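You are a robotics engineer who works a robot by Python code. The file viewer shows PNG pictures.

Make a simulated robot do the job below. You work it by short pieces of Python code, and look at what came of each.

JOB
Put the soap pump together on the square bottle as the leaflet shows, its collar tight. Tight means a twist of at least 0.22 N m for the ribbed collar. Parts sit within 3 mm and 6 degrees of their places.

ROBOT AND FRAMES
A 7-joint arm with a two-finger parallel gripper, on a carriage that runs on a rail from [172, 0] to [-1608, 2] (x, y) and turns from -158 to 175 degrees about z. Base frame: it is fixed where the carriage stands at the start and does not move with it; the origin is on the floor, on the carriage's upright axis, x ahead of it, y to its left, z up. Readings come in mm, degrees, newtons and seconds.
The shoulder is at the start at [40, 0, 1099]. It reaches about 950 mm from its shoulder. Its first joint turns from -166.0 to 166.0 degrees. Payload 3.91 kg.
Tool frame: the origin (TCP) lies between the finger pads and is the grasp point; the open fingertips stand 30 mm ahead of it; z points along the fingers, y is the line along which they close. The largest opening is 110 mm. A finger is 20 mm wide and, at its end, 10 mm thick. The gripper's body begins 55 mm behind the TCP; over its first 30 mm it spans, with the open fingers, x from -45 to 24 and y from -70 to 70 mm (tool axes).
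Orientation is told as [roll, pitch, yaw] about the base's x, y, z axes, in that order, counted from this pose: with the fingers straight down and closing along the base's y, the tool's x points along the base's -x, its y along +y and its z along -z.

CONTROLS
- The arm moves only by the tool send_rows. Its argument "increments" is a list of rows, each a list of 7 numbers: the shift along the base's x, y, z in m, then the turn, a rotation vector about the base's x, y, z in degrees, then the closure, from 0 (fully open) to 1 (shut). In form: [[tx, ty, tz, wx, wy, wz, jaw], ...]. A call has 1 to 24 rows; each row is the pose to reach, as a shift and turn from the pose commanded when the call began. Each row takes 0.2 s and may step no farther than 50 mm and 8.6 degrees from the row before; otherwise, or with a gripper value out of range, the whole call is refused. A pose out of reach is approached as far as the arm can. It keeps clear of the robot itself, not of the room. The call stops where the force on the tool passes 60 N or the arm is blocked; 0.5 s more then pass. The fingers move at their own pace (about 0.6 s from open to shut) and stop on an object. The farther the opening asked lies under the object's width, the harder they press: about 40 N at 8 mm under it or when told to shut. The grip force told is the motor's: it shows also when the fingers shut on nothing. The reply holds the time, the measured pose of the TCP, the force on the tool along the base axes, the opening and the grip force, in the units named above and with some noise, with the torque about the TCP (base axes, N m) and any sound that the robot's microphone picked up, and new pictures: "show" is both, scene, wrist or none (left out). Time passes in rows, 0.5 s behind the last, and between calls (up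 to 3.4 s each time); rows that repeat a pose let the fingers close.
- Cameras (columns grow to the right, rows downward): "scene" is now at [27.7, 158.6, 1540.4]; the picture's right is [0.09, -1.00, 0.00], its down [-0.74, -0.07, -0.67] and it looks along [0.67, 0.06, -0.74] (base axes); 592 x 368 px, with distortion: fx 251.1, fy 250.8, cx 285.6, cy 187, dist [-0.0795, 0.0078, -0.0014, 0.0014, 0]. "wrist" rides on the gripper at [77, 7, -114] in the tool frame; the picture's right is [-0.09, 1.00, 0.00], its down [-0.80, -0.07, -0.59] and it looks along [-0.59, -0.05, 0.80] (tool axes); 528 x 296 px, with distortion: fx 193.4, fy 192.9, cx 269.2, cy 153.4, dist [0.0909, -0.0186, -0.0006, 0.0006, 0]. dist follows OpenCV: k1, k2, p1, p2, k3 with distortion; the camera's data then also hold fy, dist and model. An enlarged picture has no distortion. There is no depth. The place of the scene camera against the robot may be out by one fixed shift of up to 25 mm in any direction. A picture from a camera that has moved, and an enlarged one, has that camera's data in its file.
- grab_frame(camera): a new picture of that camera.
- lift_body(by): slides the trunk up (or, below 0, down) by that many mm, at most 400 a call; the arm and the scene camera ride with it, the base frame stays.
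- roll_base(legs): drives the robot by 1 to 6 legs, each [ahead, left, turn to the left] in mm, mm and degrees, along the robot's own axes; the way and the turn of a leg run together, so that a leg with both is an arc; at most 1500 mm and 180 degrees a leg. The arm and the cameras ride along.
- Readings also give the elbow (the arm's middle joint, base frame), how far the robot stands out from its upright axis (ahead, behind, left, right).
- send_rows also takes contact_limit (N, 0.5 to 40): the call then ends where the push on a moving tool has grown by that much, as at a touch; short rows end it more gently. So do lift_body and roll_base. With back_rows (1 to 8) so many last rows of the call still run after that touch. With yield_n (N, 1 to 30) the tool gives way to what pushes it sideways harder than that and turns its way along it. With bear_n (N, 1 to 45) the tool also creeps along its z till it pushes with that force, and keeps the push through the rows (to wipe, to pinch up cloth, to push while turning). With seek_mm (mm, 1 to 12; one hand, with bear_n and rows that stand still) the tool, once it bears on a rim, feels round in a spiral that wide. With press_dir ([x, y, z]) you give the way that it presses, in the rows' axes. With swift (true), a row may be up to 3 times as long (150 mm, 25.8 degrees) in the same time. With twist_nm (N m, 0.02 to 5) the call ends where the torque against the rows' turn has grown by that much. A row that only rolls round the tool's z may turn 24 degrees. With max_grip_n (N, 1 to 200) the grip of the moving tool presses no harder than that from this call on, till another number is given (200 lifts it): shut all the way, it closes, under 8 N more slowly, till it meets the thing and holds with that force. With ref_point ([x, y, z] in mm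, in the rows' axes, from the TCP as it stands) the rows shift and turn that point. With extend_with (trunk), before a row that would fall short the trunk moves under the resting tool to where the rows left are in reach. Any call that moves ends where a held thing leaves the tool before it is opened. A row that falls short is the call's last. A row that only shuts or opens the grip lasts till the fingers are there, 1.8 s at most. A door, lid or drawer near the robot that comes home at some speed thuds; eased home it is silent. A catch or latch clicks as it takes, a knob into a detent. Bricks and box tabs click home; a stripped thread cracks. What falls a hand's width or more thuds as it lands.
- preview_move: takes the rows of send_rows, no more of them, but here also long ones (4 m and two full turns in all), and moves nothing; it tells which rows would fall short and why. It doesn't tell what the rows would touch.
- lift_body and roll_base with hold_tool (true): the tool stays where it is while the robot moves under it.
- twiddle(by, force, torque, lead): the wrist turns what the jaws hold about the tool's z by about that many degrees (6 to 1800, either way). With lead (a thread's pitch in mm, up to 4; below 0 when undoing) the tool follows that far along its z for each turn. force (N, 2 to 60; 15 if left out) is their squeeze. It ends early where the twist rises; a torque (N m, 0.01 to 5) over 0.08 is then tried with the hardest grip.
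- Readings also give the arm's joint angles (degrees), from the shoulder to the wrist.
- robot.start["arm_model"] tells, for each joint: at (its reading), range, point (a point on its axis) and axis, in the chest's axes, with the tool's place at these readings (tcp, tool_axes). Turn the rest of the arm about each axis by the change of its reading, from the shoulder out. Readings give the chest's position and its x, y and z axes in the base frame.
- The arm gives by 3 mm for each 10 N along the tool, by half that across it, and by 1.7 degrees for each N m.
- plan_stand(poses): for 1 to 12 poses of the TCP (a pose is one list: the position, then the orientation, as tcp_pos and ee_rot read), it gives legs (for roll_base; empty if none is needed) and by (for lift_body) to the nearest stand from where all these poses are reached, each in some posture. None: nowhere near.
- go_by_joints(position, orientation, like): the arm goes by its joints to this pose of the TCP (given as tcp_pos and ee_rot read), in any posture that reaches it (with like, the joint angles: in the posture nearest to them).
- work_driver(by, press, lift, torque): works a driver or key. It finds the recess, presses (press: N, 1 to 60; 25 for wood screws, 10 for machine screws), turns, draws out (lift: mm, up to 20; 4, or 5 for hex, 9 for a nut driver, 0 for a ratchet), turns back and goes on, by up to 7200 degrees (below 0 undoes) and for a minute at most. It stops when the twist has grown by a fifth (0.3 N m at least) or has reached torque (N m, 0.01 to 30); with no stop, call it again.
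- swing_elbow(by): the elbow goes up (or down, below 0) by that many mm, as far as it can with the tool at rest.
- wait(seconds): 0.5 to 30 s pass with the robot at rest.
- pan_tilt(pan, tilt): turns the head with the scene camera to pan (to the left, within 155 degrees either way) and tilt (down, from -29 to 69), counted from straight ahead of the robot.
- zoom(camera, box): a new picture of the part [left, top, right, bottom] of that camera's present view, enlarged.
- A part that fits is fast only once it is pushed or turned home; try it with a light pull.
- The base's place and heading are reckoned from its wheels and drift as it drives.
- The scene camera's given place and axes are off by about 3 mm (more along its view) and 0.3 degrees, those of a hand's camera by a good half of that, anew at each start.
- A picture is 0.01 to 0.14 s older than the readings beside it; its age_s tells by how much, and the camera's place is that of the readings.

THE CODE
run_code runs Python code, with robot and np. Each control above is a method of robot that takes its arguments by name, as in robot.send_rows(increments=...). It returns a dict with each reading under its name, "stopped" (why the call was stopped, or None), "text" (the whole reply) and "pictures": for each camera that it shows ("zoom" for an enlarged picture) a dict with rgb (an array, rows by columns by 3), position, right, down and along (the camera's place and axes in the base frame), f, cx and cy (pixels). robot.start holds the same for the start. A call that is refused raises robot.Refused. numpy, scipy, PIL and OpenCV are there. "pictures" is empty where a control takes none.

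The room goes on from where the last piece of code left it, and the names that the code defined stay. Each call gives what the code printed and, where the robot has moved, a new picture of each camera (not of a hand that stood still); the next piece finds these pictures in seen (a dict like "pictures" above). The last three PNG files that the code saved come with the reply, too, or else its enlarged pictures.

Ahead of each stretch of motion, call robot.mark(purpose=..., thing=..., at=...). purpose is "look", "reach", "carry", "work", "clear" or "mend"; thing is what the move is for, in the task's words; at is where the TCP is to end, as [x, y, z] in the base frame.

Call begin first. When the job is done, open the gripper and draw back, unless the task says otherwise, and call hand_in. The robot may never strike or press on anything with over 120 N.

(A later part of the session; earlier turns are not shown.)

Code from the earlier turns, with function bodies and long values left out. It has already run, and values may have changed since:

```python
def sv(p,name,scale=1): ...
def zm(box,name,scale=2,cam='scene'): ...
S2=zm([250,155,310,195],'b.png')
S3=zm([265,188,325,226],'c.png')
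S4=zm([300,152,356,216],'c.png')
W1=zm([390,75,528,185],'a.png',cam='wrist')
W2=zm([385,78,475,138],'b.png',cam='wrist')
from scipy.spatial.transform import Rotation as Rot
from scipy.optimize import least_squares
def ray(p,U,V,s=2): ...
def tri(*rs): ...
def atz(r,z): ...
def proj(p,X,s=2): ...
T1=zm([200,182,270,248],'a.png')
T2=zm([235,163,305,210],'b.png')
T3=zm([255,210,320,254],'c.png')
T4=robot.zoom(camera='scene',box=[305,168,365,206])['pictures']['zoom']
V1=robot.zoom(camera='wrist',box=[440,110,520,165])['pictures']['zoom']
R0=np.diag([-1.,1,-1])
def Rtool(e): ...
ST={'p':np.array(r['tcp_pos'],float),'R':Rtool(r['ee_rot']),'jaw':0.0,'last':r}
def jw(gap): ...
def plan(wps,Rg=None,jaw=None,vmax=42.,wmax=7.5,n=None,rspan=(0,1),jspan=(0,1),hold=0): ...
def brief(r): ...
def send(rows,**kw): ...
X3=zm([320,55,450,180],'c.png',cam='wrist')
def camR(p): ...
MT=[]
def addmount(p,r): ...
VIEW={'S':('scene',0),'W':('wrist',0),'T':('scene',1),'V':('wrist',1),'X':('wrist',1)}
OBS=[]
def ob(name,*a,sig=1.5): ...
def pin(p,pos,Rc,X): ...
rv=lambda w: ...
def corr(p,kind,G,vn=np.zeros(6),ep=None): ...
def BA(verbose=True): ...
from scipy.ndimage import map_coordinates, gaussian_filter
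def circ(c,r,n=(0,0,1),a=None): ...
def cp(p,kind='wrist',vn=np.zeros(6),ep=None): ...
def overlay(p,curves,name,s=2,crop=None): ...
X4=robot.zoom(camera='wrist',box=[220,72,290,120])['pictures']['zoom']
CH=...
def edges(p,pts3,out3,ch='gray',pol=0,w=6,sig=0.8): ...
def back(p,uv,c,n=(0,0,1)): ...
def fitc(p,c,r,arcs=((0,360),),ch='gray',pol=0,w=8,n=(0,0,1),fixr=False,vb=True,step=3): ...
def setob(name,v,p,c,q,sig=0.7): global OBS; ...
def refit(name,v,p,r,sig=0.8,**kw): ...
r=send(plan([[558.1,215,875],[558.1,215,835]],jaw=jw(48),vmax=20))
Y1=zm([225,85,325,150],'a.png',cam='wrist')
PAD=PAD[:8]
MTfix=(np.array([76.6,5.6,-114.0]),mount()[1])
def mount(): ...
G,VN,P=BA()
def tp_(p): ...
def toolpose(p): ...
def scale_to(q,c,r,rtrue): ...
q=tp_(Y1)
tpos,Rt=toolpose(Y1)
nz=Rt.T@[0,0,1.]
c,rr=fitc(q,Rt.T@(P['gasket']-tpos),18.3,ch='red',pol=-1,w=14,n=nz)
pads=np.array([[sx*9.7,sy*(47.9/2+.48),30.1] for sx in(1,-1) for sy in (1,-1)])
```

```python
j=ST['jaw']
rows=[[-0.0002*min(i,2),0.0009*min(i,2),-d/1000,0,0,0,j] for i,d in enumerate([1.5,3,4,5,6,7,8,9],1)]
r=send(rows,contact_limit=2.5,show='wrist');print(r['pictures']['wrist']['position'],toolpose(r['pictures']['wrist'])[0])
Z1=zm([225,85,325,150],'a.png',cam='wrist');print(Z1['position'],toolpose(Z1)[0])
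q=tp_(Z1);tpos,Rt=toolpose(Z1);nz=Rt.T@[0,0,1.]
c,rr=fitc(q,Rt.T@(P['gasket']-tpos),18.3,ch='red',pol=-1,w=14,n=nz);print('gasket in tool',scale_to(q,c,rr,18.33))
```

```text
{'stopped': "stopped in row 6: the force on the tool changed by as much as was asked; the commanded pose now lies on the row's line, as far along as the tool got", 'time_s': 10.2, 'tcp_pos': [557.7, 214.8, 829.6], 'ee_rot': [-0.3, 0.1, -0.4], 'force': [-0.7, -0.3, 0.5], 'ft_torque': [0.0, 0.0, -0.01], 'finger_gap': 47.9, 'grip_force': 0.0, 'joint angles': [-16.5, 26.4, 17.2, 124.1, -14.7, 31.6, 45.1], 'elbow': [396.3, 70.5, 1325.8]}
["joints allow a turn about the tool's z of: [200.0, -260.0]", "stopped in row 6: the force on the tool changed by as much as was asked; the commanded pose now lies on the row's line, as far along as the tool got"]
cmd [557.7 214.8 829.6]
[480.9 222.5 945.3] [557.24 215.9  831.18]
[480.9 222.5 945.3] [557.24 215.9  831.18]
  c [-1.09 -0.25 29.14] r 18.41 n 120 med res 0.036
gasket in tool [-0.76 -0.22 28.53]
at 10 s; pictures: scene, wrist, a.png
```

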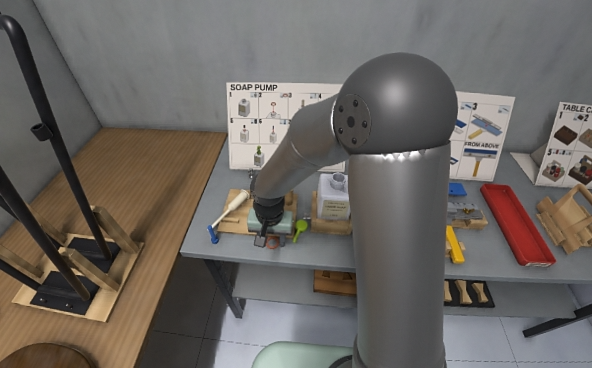

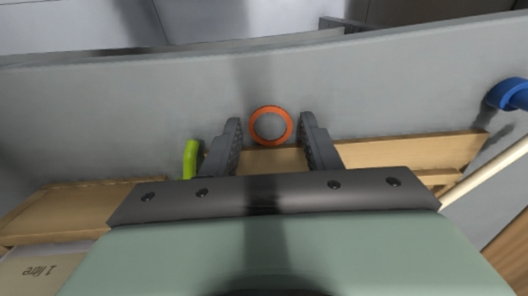

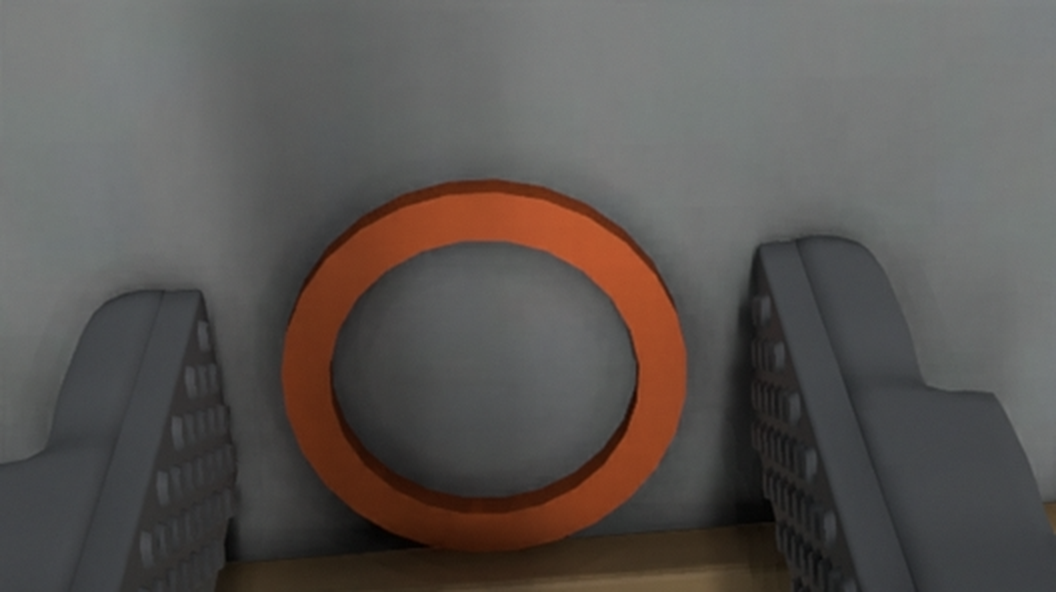

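```python
r=send([[0,0,0,0,0,0,jw(26)]],max_grip_n=12)
Z2=zm([225,85,325,150],'a.png',cam='wrist');print(Z2['position'],toolpose(Z2)[0])
q=tp_(Z2);tpos,Rt=toolpose(Z2);nz=Rt.T@[0,0,1.]
c,rr=fitc(q,[-1,0,28.5],18.3,ch='red',pol=-1,w=14,n=nz,arcs=((-60,60),(120,240)));print('gasket in tool',scale_to(q,c,rr,18.33))
c,rr=fitc(q,[-1,0,28.5],14,ch='red',pol=1,w=14,n=nz);print('gasket in tool',scale_to(q,c,rr,14))
```

```text
{'stopped': None, 'time_s': 11.6, 'tcp_pos': [557.7, 215.9, 830.3], 'ee_rot': [-0.3, 0.1, -0.4], 'force': [-0.7, -0.1, -0.4], 'ft_torque': [0.03, 0.02, -0.01], 'finger_gap': 34.6, 'grip_force': 12.6, 'joint angles': [-16.6, 26.3, 17.2, 124.2, -14.6, 31.6, 45.1], 'elbow': [394.8, 69.0, 1323.9]}
['mean force: [0.1, 0.3, -0.09]', "joints allow a turn about the tool's z of: [200.0, -260.0]"]
cmd [557.7 214.8 829.6]
[479.  223.5 944. ] [555.47 216.88 829.97]
  c [-2.32 -0.05 28.5 ] r 18.54 n 80 med res 0.175
gasket in tool [-1.42  0.01 26.87]
  c [-2.32 -0.01 28.5 ] r 14.15 n 120 med res 0.116
gasket in tool [-1.5   0.05 27.01]
at 12 s; pictures: scene, wrist, a.png
```

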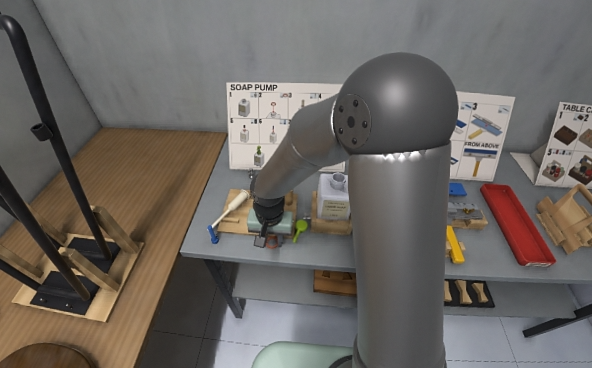

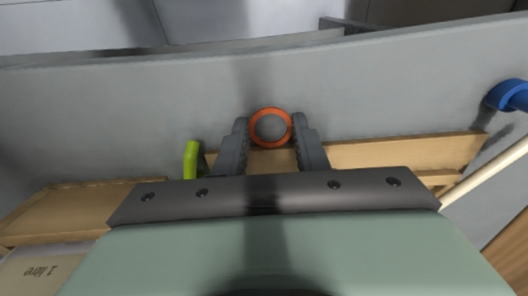

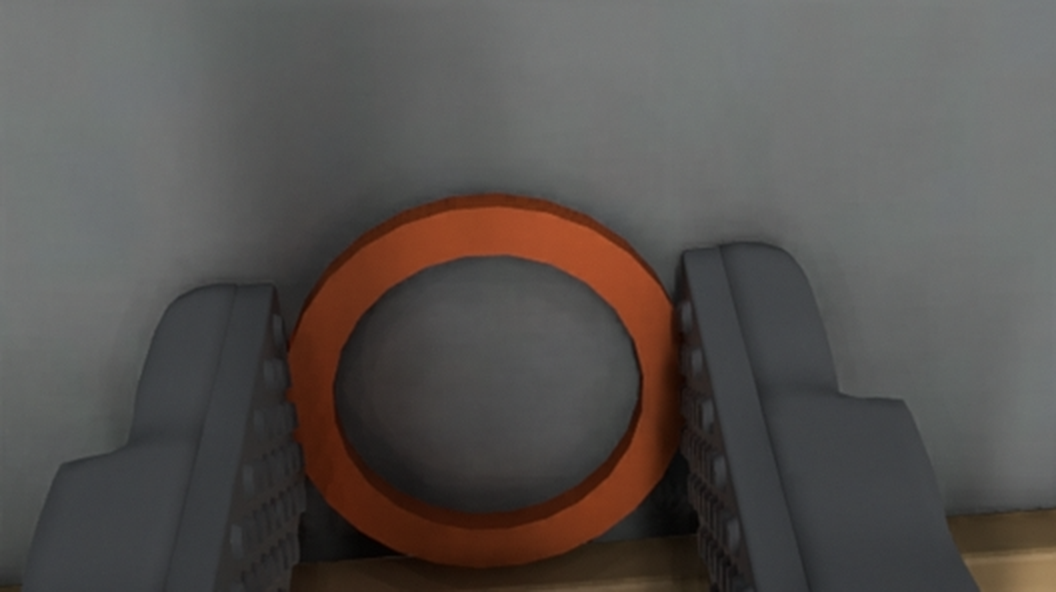

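```python
def fit3(q,c,n,specs,w=8,vb=True,prior=None):
    # specs: (radius, offset along n, arcs, channel, polarity); fits centre and normal with the radii fixed
    c=np.array(c,float);n=np.array(n,float)/np.linalg.norm(n)
    for ww in (w,max(2.5,w/2),2.5):
        D=[]
        for r_,h,arcs,ch,pol in specs:
            E=[edges(q,circ(c+h*n,r_,n,np.arange(a,b,3)),circ(c+h*n,r_+.1,n,np.arange(a,b,3)),ch,pol,ww)[0] for a,b in arcs]
            D.append((r_,h,np.concatenate([x for x in E if len(x)])))
        e=circ([0,0,0],1,n,[0,90])
        def f(x):
            n2=n+x[3:5]@e;n2/=np.linalg.norm(n2)
            o=[np.linalg.norm(back(q,E,c+x[:3]+h*n2,n2)-(c+x[:3]+h*n2),axis=1)-r_ for r_,h,E in D]
            return np.concatenate(o)
        s=least_squares(f,np.zeros(5),loss='soft_l1',f_scale=0.08);c=c+s.x[:3];n=n+s.x[3:5]@e;n/=np.linalg.norm(n)
    if vb: print('  c',c,'n',np.round(n,4),'tilt deg',np.degrees(n[:2]),'med res %.3f'%np.median(np.abs(s.fun)))
    return c,n
gs=[(18.33,0,((-55,55),(125,235)),'red',-1),(14.0,0,((0,360),),'red',1)]
for p,z in ((Y1,33),(Z1,28.5),(Z2,27.5)):
    c,n=fit3(tp_(p),[0,1 if p is Y1 else 0,z],[0,0,-1],gs,w=14)
overlay(tp_(Z2),[circ(c,18.33,n),circ(c,14,n)],'a.png')
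```

```text
c [ 0.8   2.01 32.54] n [-0. -0. -1.] tilt deg [-0.1  -0.26] med res 0.027
  c [-0.72 -0.21 28.44] n [-0. -0. -1.] tilt deg [-0.14 -0.25] med res 0.023
  c [-1.48  0.11 26.98] n [ 0.    0.04 -1.  ] tilt deg [0.13 2.34] med res 0.025
at 12 s; pictures: a.png
```

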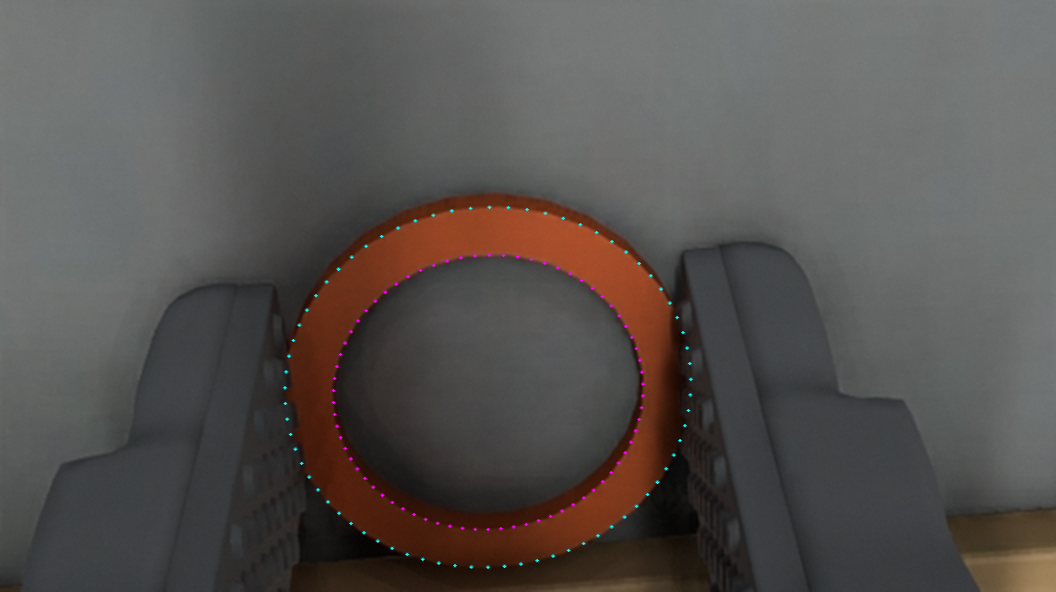

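```python
robot.mark(purpose='carry',thing='gasket ring onto the bottle neck',at=[660.6,48.7,1008])
rows=plan([[556,215,1000],[590,185,1075],[660.6,48.7,1085],[660.6,48.7,1028]],vmax=36)
print((np.array(rows)[:,:3]*1000+ST['p']).round().tolist())
r=send(rows)
A1=zm([225,80,325,150],'a.png',cam='wrist');print(toolpose(A1)[0])
cg,ng=fit3(tp_(A1),[-1.5,0,27],[0,0.04,-1],gs,w=8)
```

```text
[[558.0, 215.0, 835.0], [558.0, 215.0, 850.0], [558.0, 214.0, 875.0], [560.0, 211.0, 909.0], [565.0, 206.0, 944.0], [572.0, 196.0, 978.0], [582.0, 181.0, 1008.0], [596.0, 160.0, 1033.0], [612.0, 134.0, 1051.0], [630.0, 105.0, 1060.0], [646.0, 75.0, 1058.0], [657.0, 55.0, 1046.0], [660.0, 49.0, 1033.0], [661.0, 49.0, 1028.0]]
{'stopped': None, 'time_s': 14.6, 'tcp_pos': [658.9, 48.6, 1028.2], 'ee_rot': [-0.3, 0.1, -0.4], 'force': [-1.0, 0.4, -0.3], 'ft_torque': [-0.01, -0.02, 0.0], 'finger_gap': 34.6, 'grip_force': 13.0, 'joint angles': [4.3, 12.7, 11.9, 104.5, -3.1, 63.4, 9.1], 'elbow': [326.4, -2.2, 1360.9]}
["joints allow a turn about the tool's z of: [170.0, -190.0]"]
cmd [ 660.6   48.7 1028. ]
[ 660.61   48.6  1030.03]
  c [-1.9   0.04 27.88] n [ 0.02  0.06 -1.  ] tilt deg [1.36 3.22] med res 0.090
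at 15 s; pictures: scene, wrist, a.png
```

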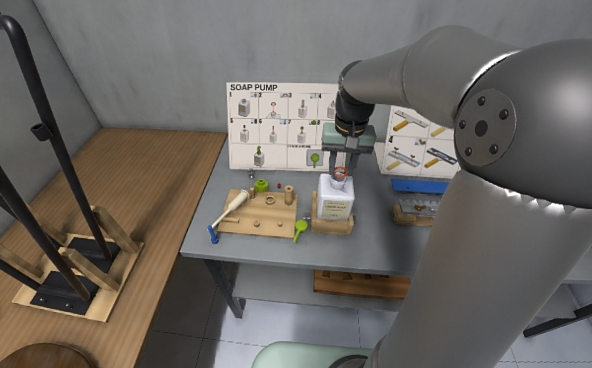

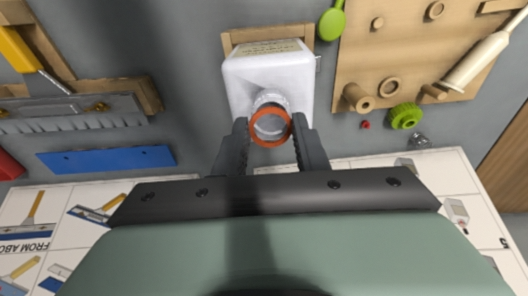

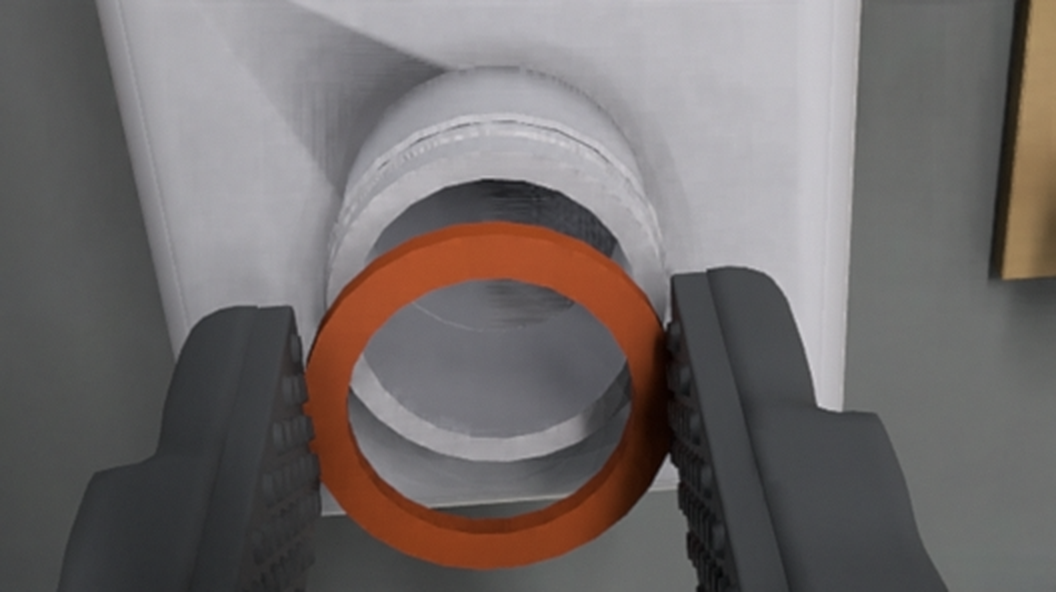

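```python
q=tp_(A1)
gs2=[(18.33,0,((-60,55),),'rb',-1),(14.0,0,((105,255),),'rb',1),(18.33,-2.4,((125,235),),'rb',-1),(14.0,-2.4,((-60,60),),'rb',1)]
cg,ng=fit3(q,[-1.5,0,27],[0,0.04,-1],gs2,w=6)
tpos,Rt=toolpose(A1);nz=Rt.T@[0,0,1.];c0=Rt.T@(P['neck']-tpos);print('expected',c0)
cn,rn=fitc(q,c0,15.25,arcs=((125,235),(-50,50)),pol=1,w=10,n=nz);print('neck in tool',scale_to(q,cn,rn,15.25))
overlay(q,[circ(cg,18.33,ng),circ(cg,14,ng),circ(cn,rn,nz),circ(cn,rn*18.3/15.25,nz)],'a.png')
A2=zm([335,70,445,160],'b.png',cam='wrist');A3=zm([410,0,528,110],'c.png',cam='wrist')
A4=robot.zoom(camera='wrist',box=[305,0,395,50])['pictures']['zoom']
A5=robot.zoom(camera='wrist',box=[355,98,435,152])['pictures']['zoom']
A6=robot.zoom(camera='scene',box=[315,150,365,195])['pictures']['zoom']
A7=robot.zoom(camera='wrist',box=[205,15,335,100])['pictures']['zoom']
```

```text
c [-1.24  0.09 26.65] n [-0.01  0.04 -1.  ] tilt deg [-0.46  2.52] med res 0.074
expected [-1.61  0.54 51.94]
  c [-3.25  0.69 51.93] r 15.52 n 65 med res 0.027
neck in tool [-1.86  0.77 49.05]
at 15 s; pictures: a.png, b.png, c.png
```

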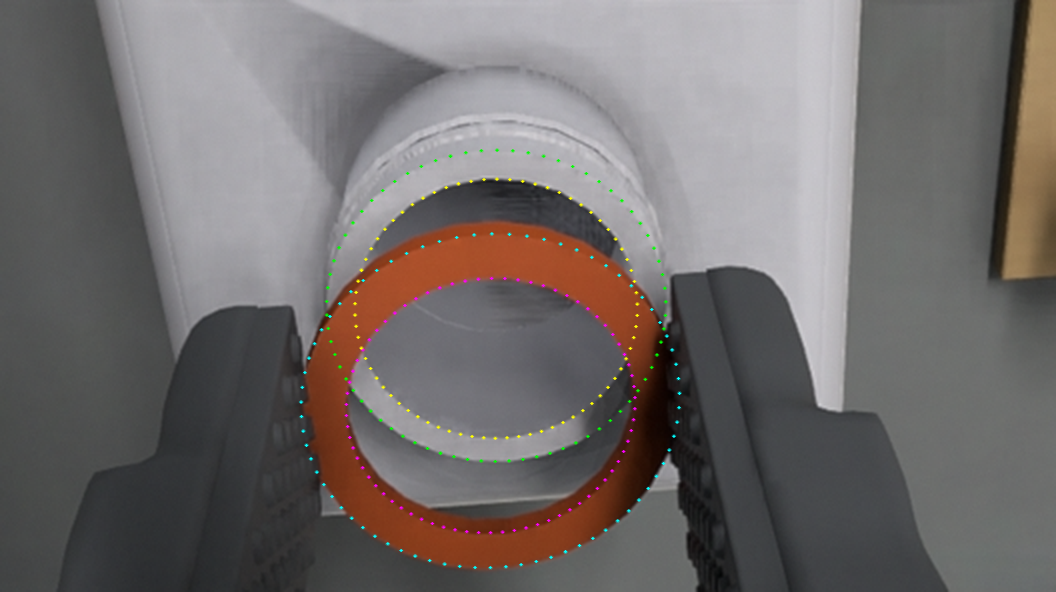

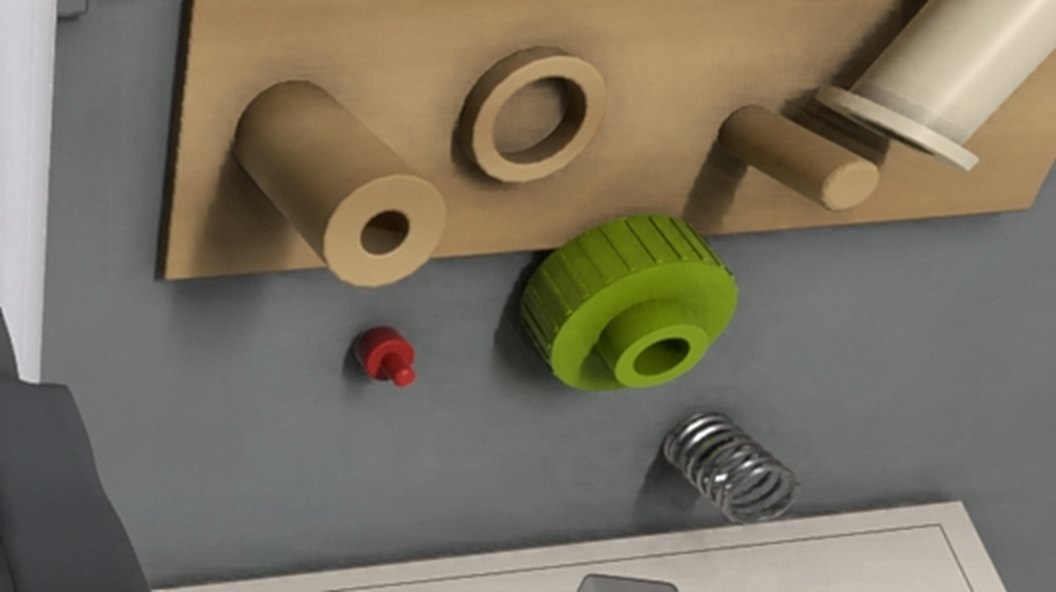

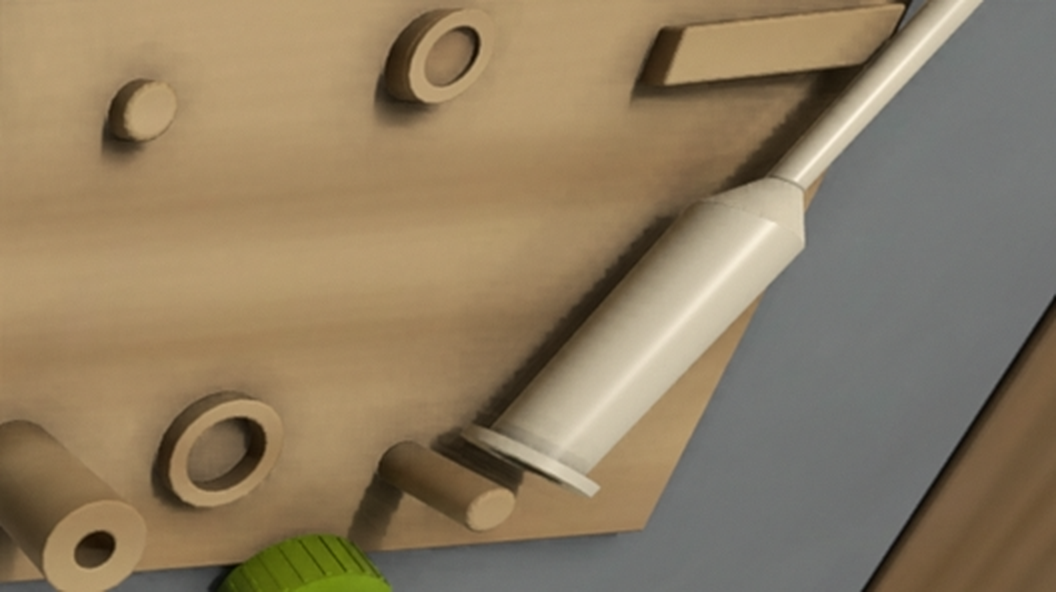

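```python
d=Rt@(scale_to(q,cn,rn,15.25)-np.array([-1.4,0.1,26.9]));print(d)
j=ST['jaw']
rows=[[d[0]/1000*min(1,i/2),d[1]/1000*min(1,i/2),-z/1000,0,0,0,j] for i,z in enumerate([4,9,13,15.5,17,18,19,20,21,22],1)]
r=send(rows,contact_limit=2.5)
B1=zm([225,80,325,150],'a.png',cam='wrist');print(toolpose(B1)[0])
B2=zm([322,158,358,190],'b.png')
q=tp_(B1);cg,ng=fit3(q,[-1.5,0,27],[0,0.04,-1],gs2,w=6)
```

```text
[  0.43   0.54 -22.15]
{'stopped': "stopped in row 9: the force on the tool changed by as much as was asked; the commanded pose now lies on the row's line, as far along as the tool got", 'time_s': 16.9, 'tcp_pos': [660.1, 50.9, 1010.6], 'ee_rot': [-0.3, 0.0, -0.4], 'force': [0.3, 0.0, 0.2], 'ft_torque': [0.02, -0.02, 0.03], 'finger_gap': 34.6, 'grip_force': 12.9, 'joint angles': [3.9, 13.8, 11.8, 106.0, -3.4, 60.7, 9.7], 'elbow': [336.1, 0.6, 1362.1]}
["joints allow a turn about the tool's z of: [170.0, -190.0]", "stopped in row 9: the force on the tool changed by as much as was asked; the commanded pose now lies on the row's line, as far along as the tool got"]
cmd [ 660.1   50.9 1010.6]
[ 661.12   50.17 1011.11]
  c [-1.35  0.08 26.8 ] n [-0.01  0.04 -1.  ] tilt deg [-0.49  2.34] med res 0.058
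at 17 s; pictures: scene, wrist, a.png, b.png
```

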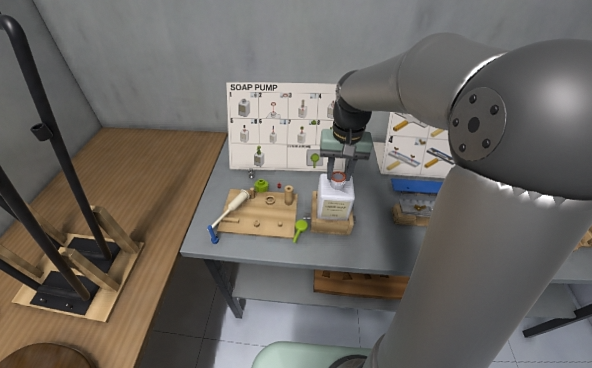

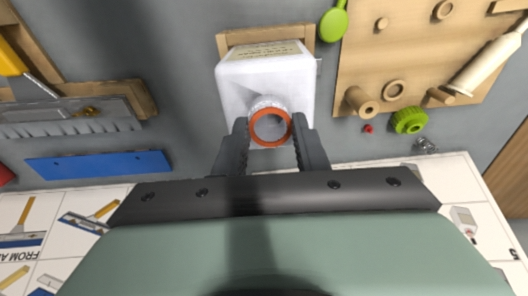

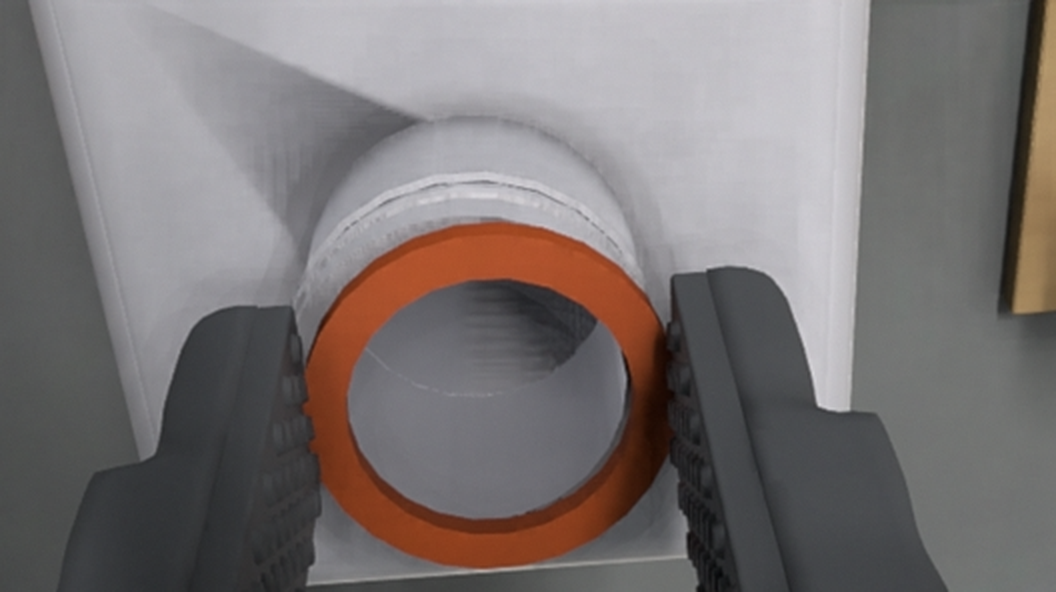

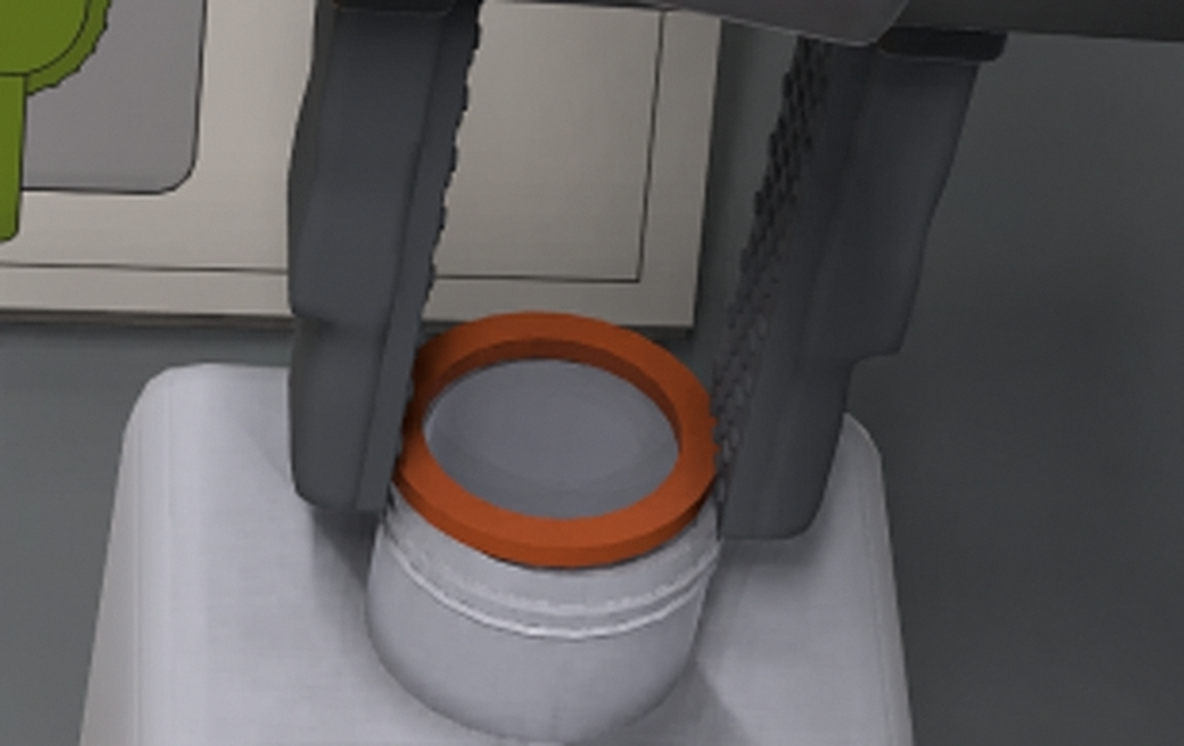

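```python
qa=tp_(A1);ca=scale_to(qa,cn,rn,15.25);nzA=toolpose(A1)[1].T@[0,0,1.]
qb=tp_(B1);nzB=toolpose(B1)[1].T@[0,0,1.]
def px(a): return (np.array(a,float)+.5)/2-.5
for h in (24,26,28,30):
    print(h,np.linalg.norm(back(qa,px([[410,305],[490,331],[580,297]]),ca-h*nzA,nzA)-(ca-h*nzA),axis=1), np.linalg.norm(back(qa,px([[490,66],[400,100],[585,100]]),ca-h*nzA,nzA)-(ca-h*nzA),axis=1))
cb=np.array([-1.4,-1,31.0])
overlay(qb,[circ(cb,15.25,nzB),circ(cb,18.3,nzB),circ(cb-26*nzB,15.25,nzB),circ(cb-26*nzB,18.3,nzB)],'a.png')
overlay(qa,[circ(ca,15.25,nzA),circ(ca,18.3,nzA),circ(ca-26*nzA,15.25,nzA),circ(ca-26*nzA,18.3,nzA)],'b.png')
qs=cp(B2,'scene');qs0=cp(T4,'scene');print(B2['position'],T4['position'],B2['along']-T4['along'])
```

```text
24 [14.62 13.8  13.98] [19.11 18.73 18.36]
26 [15.37 14.78 14.7 ] [18.47 18.24 17.88]
28 [16.14 15.77 15.45] [17.83 17.77 17.4 ]
30 [16.93 16.76 16.22] [17.2  17.31 16.94]
[ 193.5  158.9 1440.4] [ 193.5  158.9 1440.5] [0. 0. 0.]
at 17 s; pictures: a.png, b.png
```

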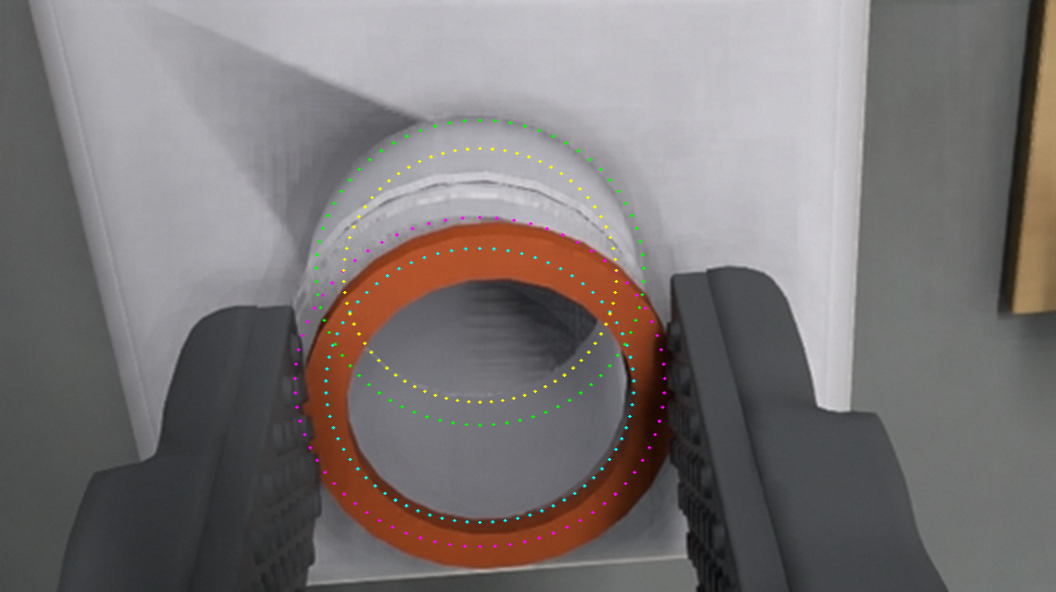

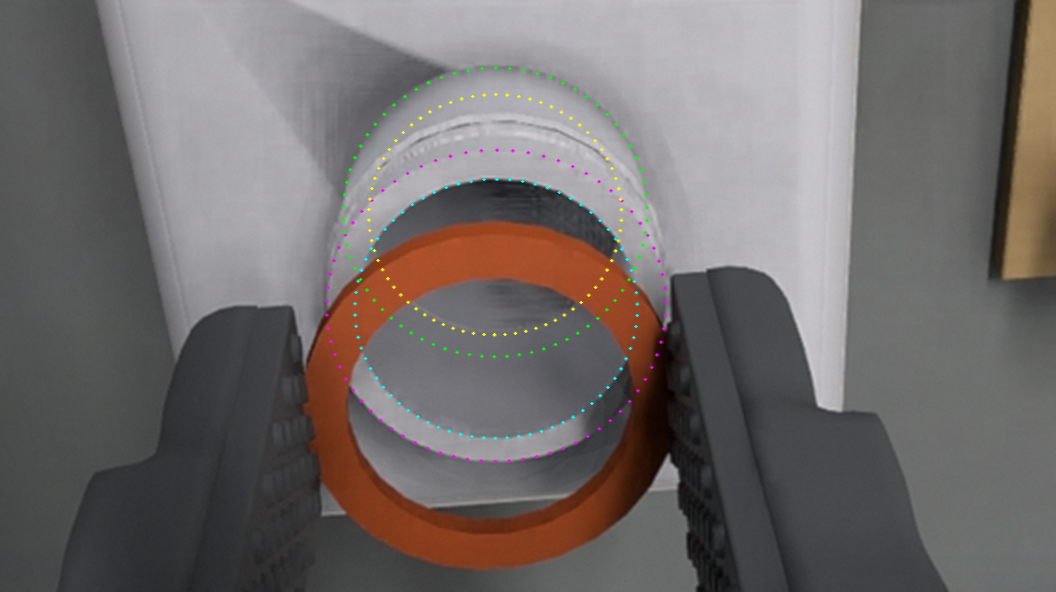

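```python
j=ST['jaw']
r=send([[-0.0002,-0.0016,0,0,0,0,j]])
B3=zm([225,80,325,150],'c.png',cam='wrist');print(toolpose(B3)[0])
qb=tp_(B3);cg,ng=fit3(qb,[-1.5,0,27],[0,0.04,-1],gs2,w=6)
cb=np.array([-1.4,0.1,31.0])
overlay(qb,[circ(cb,15.25,nzB),circ(cb,18.3,nzB),circ(cb-26.3*nzB,15.25,nzB),circ(cb-26.3*nzB,18.3,nzB)],'a.png')
```

```text
{'stopped': None, 'time_s': 17.4, 'tcp_pos': [659.4, 50.2, 1010.3], 'ee_rot': [-0.3, 0.0, -0.4], 'force': [0.3, 0.3, -0.4], 'ft_torque': [0.0, 0.0, 0.0], 'finger_gap': 34.6, 'grip_force': 13.3, 'joint angles': [4.1, 13.6, 11.8, 106.2, -3.3, 60.6, 9.5], 'elbow': [330.8, 1.0, 1361.6]}
["joints allow a turn about the tool's z of: [170.0, -190.0]"]
cmd [ 659.9   49.3 1010.6]
[ 660.39   49.55 1011.24]
  c [-1.27  0.09 26.64] n [-0.01  0.04 -1.  ] tilt deg [-0.58  2.21] med res 0.057
at 17 s; pictures: scene, wrist, c.png, a.png
```

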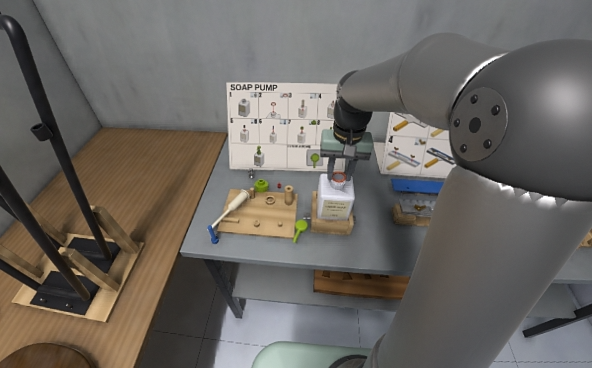

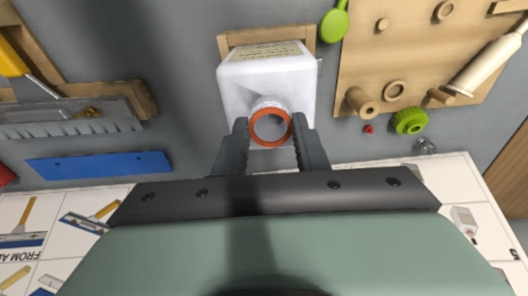

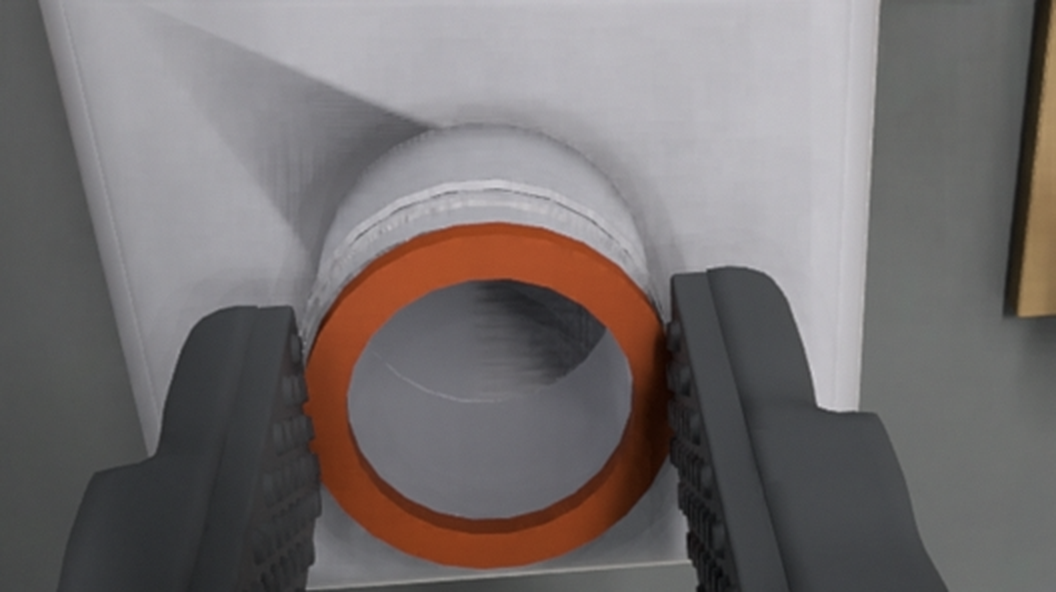

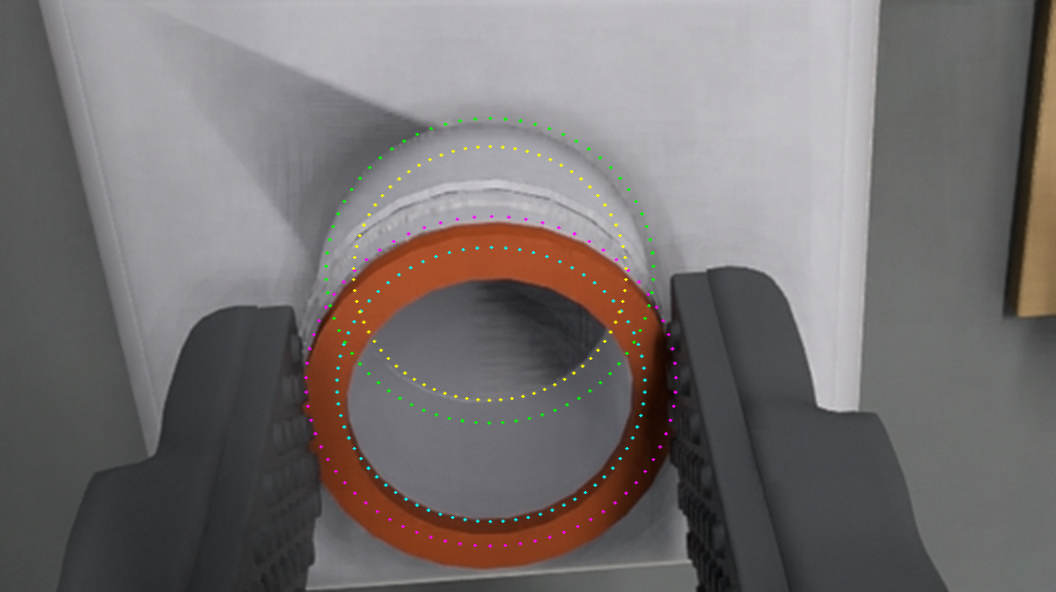

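```python
import inspect
def BA(verbose=True):
    names=sorted({o[0] for o in OBS});vs=list(VIEW);mt,mR=mount()
    X0_=np.array([P[n] if n in P else tri(*[ray(o[2],o[3],o[4]) for o in OBS if o[0]==n])[0] for n in names])
    def un(x):
        G={'wt':x[0:3],'wr':x[3:6],'st':x[6:9],'sr':x[9:12],'od':x[12:15],'pad':x[15:18]}
        return G,dict(zip(vs,x[18:18+6*len(vs)].reshape(-1,6))),dict(zip(names,x[18+6*len(vs):].reshape(-1,3)))
    def res(x):
        G,VN,P=un(x);o=[]
        for n,v,p,U,V_,sg in OBS:
            o.append((pin(p,*corr(p,VIEW[v][0],G,VN[v],VIEW[v][1]),P[n])[0]-[U,V_])/sg)
        for p,gap,sx,sy,U,V_ in PAD:
            o.append((pin(p,mt+mR@G['wt'],mR@rv(G['wr']),[sx*(10+G['pad'][0]),sy*(gap/2+G['pad'][1]),30+G['pad'][2]])[0]-[U,V_])/2)
        o+=[G['wt']/1.7,G['wr']/0.17,G['st']/15,G['sr']/0.3,G['od']/[3,2,0.2],G['pad']/[1,0.5,0.7]]
        for v in vs: o.append(VN[v]/([.8,.8,.8,.06,.06,.06] if VIEW[v][0]=='wrist' else [.3,.3,.3,.04,.04,.04]))
        o.append([(P['gasket'][2]-802.6)/0.6,(P['neck'][2]-980)/0.8])
        return np.concatenate(o)
    s=least_squares(res,np.r_[np.zeros(18+6*len(vs)),X0_.ravel()],loss='soft_l1',f_scale=2)
    G,VN,Pn=un(s.x);sd=np.sqrt(np.diag(np.linalg.inv(s.jac.T@s.jac)));Gs,_,Ps=un(sd)
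    if verbose:
        print('cost',s.cost,len(s.fun))
        for k in G: print(k,G[k],Gs[k])
        for v in vs: print(v,VN[v])
        for n in names: print(n,Pn[n],Ps[n])
        f=s.fun
        for i,o in enumerate(OBS):
            if np.abs(f[2*i:2*i+2]).max()>1.8: print('  res',o[0],o[1],f[2*i:2*i+2]*o[5])
    return G,VN,Pn
G0=dict(G)
VIEW['A']=('wrist',1)
refit('neck','A',A1,15.4,arcs=((125,235),(-50,50)),pol=1,w=12)
refit('post','A',A2,5.1,pol=1,w=5);refit('lring','A',A2,11.1,pol=1,w=4)
for v,p in (('S',S2),('T',T2),('V',V1),('W',W1),('A',A5)): refit('collar',v,p,6.6,ch='gb',pol=1,w=4)
ob('tpeg',('A',A2,851,185));ob('peg',('A',A3,151,110));ob('sring',('A',A3,453,56));ob('barFR',('A',A3,665,86),sig=2);ob('valvetop',('A',A2,404,377));ob('springtop',('A',A2,762,493),sig=4)
G,VN,P=BA()
sv(A5,'a.png',2);sv(A4,'b.png',2)
```

```text
neck A  c [663.79  48.97 978.09] r 15.52 n 65 med res 0.027
post A  c [708.71 181.56 873.  ] r 5.11 n 120 med res 0.040
lring A  c [708.49 241.44 815.14] r 11.16 n 120 med res 0.056
collar S  c [766.56 277.96 834.36] r 5.51 n 120 med res 0.595
collar T  c [766.56 278.03 834.36] r 5.61 n 120 med res 0.553
collar V  c [766.58 278.05 834.36] r 5.54 n 120 med res 0.521
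collar W  c [766.31 278.44 834.36] r 4.40 n 120 med res 0.674
collar A  c [768.75 279.47 834.36] r 6.03 n 120 med res 0.315
cost 24.742521862104738 204
wt [-0.07 -0.14 -1.51] [0.33 0.47 0.75]
wr [-0.02  0.07  0.01] [0.12 0.1  0.08]
st [  5.53 -16.4   -1.24] [1.85 2.33 1.68]
sr [ 0.34 -0.07 -0.04] [0.14 0.18 0.1 ]
od [-0.22 -0.55 -0.02] [0.88 0.97 0.07]
pad [-0.27  0.6  -0.11] [0.14 0.24 0.63]
S [-0.02  0.01  0.09  0.01 -0.02  0.02]
W [ 0.1  -0.17  0.51  0.03 -0.02 -0.05]
T [ 0.02 -0.02 -0.09 -0.01  0.02 -0.02]
V [-0.18  0.3   0.2  -0.01  0.02  0.03]
X [ 0.3   0.56  0.23 -0.   -0.01 -0.  ]
Y [ 0.5  -0.32  0.26 -0.   -0.01 -0.  ]
A [-0.79 -0.31 -0.92 -0.01 -0.    0.03]
barFR [623.46 323.98 815.85] [0.89 0.82 0.91]
collar [767.21 278.15 835.33] [1.05 0.83 0.89]
cornerNL [578.07 382.66 807.33] [1.01 1.04 1.22]
gasket [558.35 214.72 802.77] [0.69 0.56 0.54]
holder [604.52 106.34 856.65] [0.7  0.54 0.65]
lring [707.43 240.43 815.99] [0.89 0.69 0.79]
neck [662.1   48.73 979.28] [0.65 0.52 0.62]
peg [617.17 198.53 817.48] [0.73 0.56 0.64]
pistontop [547.5  380.23 874.54] [0.97 1.13 1.18]
post [707.24 180.44 874.22] [0.8  0.58 0.69]
springtop [818.1  323.27 831.77] [1.49 1.28 1.32]
sring [612.31 268.34 817.67] [0.78 0.66 0.72]
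tip [568.98 403.35 820.67] [1.25 1.44 1.68]
tpeg [717.01 298.13 849.07] [0.96 0.79 0.85]
valvetop [775.59 218.56 821.62] [1.35 0.81 1.33]
  res holder S [5.62 1.73]
at 17 s; pictures: a.png, b.png
```

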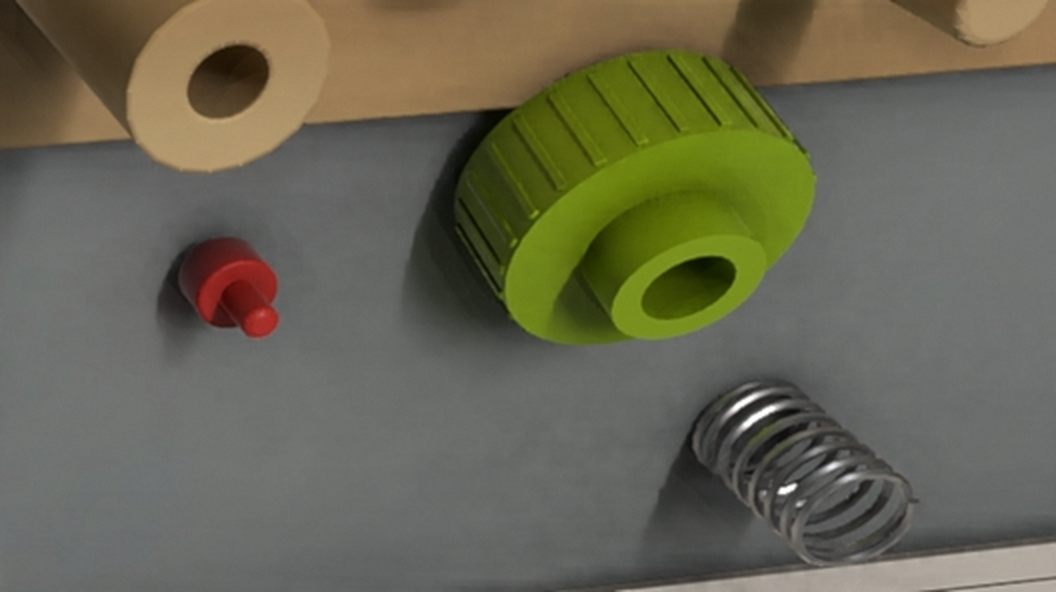

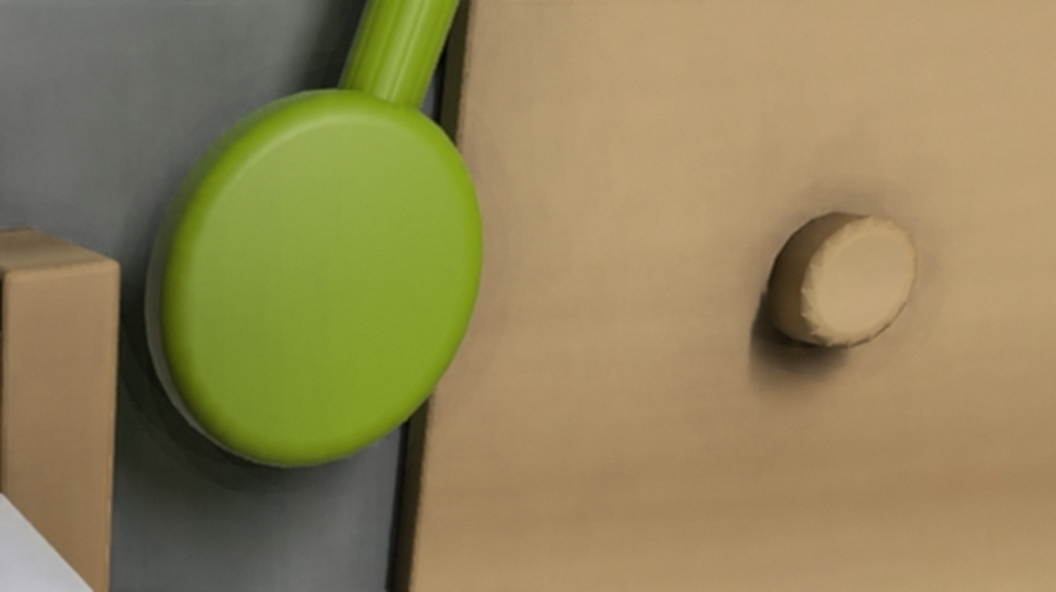

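```python
def unit(v): v=np.array(v,float);return v/np.linalg.norm(v)
def rays(q,uv):
    d=((uv[:,:1]-q['cx'])/q['f'])*q['right']+((uv[:,1:]-q['cy'])/q['f'])*q['down']+q['along'];return d/np.linalg.norm(d,axis=1)[:,None]
def sil(q,c,a,r,s,side):
    o=q['position']-c;o=o-(o@a)*a;D=np.linalg.norm(o);o/=D;b=np.cross(a,o)*side
    m=o*(r/D)+b*np.sqrt(1-(r/D)**2)
    return c+np.asarray(s,float)[:,None]*a+r*m,m
def fitmodel(qs,c,a,items,rad,free=(),w=8,vb=True,lock=None,prior=None):
    """items: ('cyl',iq,radname,s0,s1,sides,ch,pol) | ('circ',iq,radname,hname or h,arcs,ch,pol); rad: dict of sizes"""
    c=np.array(c,float);a=unit(a);rad=dict(rad);val=lambda d,k:d[k] if isinstance(k,str) else k
    for ww in (w,max(2.5,w/2),2.5):
        D=[]
        for it in items:
            q=qs[it[1]]
            if it[0]=='cyl':
                for sd in it[5]:
                    X,m=sil(q,c,a,val(rad,it[2]),np.linspace(it[3],it[4],25),sd);E=edges(q,X,X+.1*m,it[6],it[7],ww)[0]
                    if len(E): D.append((it,E))
            else:
                cc=c+a*val(rad,it[3]);r_=val(rad,it[2])
                for lo,hi in it[4]:
                    an=np.arange(lo,hi,3);E=edges(q,circ(cc,r_,a,an),circ(cc,r_+.1,a,an),it[5],it[6],ww)[0]
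                    if len(E): D.append((it,E))
        e=circ([0,0,0],1,a,[0,90])
        def f(x,parts=False):
            c2=c+x[:3];a2=unit(a+x[3:5]@e/50);R2=dict(rad);R2.update({k:rad[k]+x[5+i] for i,k in enumerate(free)});o=[]
            for it,E in D:
                q=qs[it[1]];d=rays(q,E);r_=val(R2,it[2])
                if it[0]=='cyl':
                    nn=np.cross(d,a2);o.append(np.abs(nn@(c2-q['position']))/np.linalg.norm(nn,axis=1)-r_)
                else:
                    cc=c2+a2*val(R2,it[3]);an=np.arange(0,361,1.5);K=circ(cc,r_,a2,an);uv=proj(q,K,1)
                    i=np.linalg.norm(E[:,None]-uv[None,:-1],axis=2).argmin(1);t=uv[i+1]-uv[(i-1)%240];t/=np.linalg.norm(t,axis=1)[:,None]
                    dv=E-uv[i];o.append((dv[:,0]*t[:,1]-dv[:,1]*t[:,0])*((cc-q['position'])@q['along'])/q['f'])
            if parts: return o
            o.append(x*0.003)
            if prior: o.append(np.atleast_1d(prior(c2,a2,R2)))
            return np.concatenate(o)
        s=least_squares(f,np.zeros(5+len(free)),loss='soft_l1',f_scale=0.1,diff_step=None);x=s.x
        pr=f(x,True);c=c+x[:3];a=unit(a+x[3:5]@e/50);rad.update({k:rad[k]+x[5+i] for i,k in enumerate(free)})
    if vb: print('  c',c,'a',np.round(a,4).tolist(),{k:round(rad[k],2) for k in free},'res',[round(float(np.median(np.abs(o))),2) for o in pr])
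    return c,a,rad
qA=lambda p:cp(p,'wrist',VN['A']);qT=lambda p:cp(p,'scene',VN['T']);qX=lambda p:cp(p,'wrist',VN['X'])
fl,e_=tri(ray(qT(T1),712,137),ray(qA(A3),532,458));cn_,e2=tri(ray(qT(T1),533,314),ray(qA(A3),787,185));print(fl,e_,cn_,e2,P['tip'])
a=unit(P['tip']-fl);print(a,np.linalg.norm(P['tip']-fl),np.linalg.norm(cn_-fl))
BD={'rb':13.,'rt':4.5,'rf':18.3}
items=[('cyl',0,'rb',8,55,(1,-1),'gray',0),('cyl',1,'rb',8,55,(1,-1),'gray',0),('cyl',0,'rt',85,140,(1,-1),'gray',0),('cyl',1,'rt',82,115,(1,-1),'gray',0),('cyl',2,'rt',90,158,(1,-1),'gray',0)]
qs=[qT(T1),qA(A3),qX(X3)]
cB,aB,BD=fitmodel(qs,fl,a,items,BD,free=('rb','rt'),w=6)
def bodycurves(q,c,a):
    return [circ(c,BD['rf'],a),circ(c-3*a,BD['rf'],a),circ(c+62*a,BD['rb'],a),circ(c+75*a,BD['rt'],a),circ(c+163*a,BD['rt'],a)]+[sil(q,c,a,BD['rb'],np.arange(0,62,2),s)[0] for s in (1,-1)]+[sil(q,c,a,BD['rt'],np.arange(75,163,2),s)[0] for s in (1,-1)]
overlay(qs[0],bodycurves(qs[0],cB,aB),'a.png');overlay(qs[1],bodycurves(qs[1],cB,aB),'b.png')
CL={'rh':6.6,'rboss':11}
qs=[qT(T2),qA(A5),cp(V1,'wrist',VN['V'])]
cC,aC,CL=fitmodel(qs,P['collar'],[0.17,0,1],[('circ',i,'rh',0,((0,360),),'gb',1) for i in range(3)],CL,free=('rh',),w=5)
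overlay(qs[1],[circ(cC,CL['rh'],aC),circ(cC,11,aC),circ(cC-12*aC,22.5,aC),circ(cC-33*aC,22.5,aC)],'c.png')
```

```text
[712.36 322.09 825.97] [0.23 0.23] [647.4  359.5  822.39] [0.41 0.41] [568.98 403.35 820.67]
[-0.87  0.49 -0.03] 164.88485384911868 75.03716494186905
  c [713.46 324.2  822.74] a [-0.8811, 0.473, -0.0046] {'rb': np.float64(13.44), 'rt': np.float64(3.95)} res [0.07, 0.06, 0.14, 0.11, 0.17, 0.22, 0.13, 0.09, 0.18, 0.34]
  c [767.32 278.19 835.26] a [0.2371, -0.0024, 0.9715] {'rh': np.float64(6.6)} res [0.08, 0.03, 0.04]
at 17 s; pictures: a.png, b.png, c.png
```

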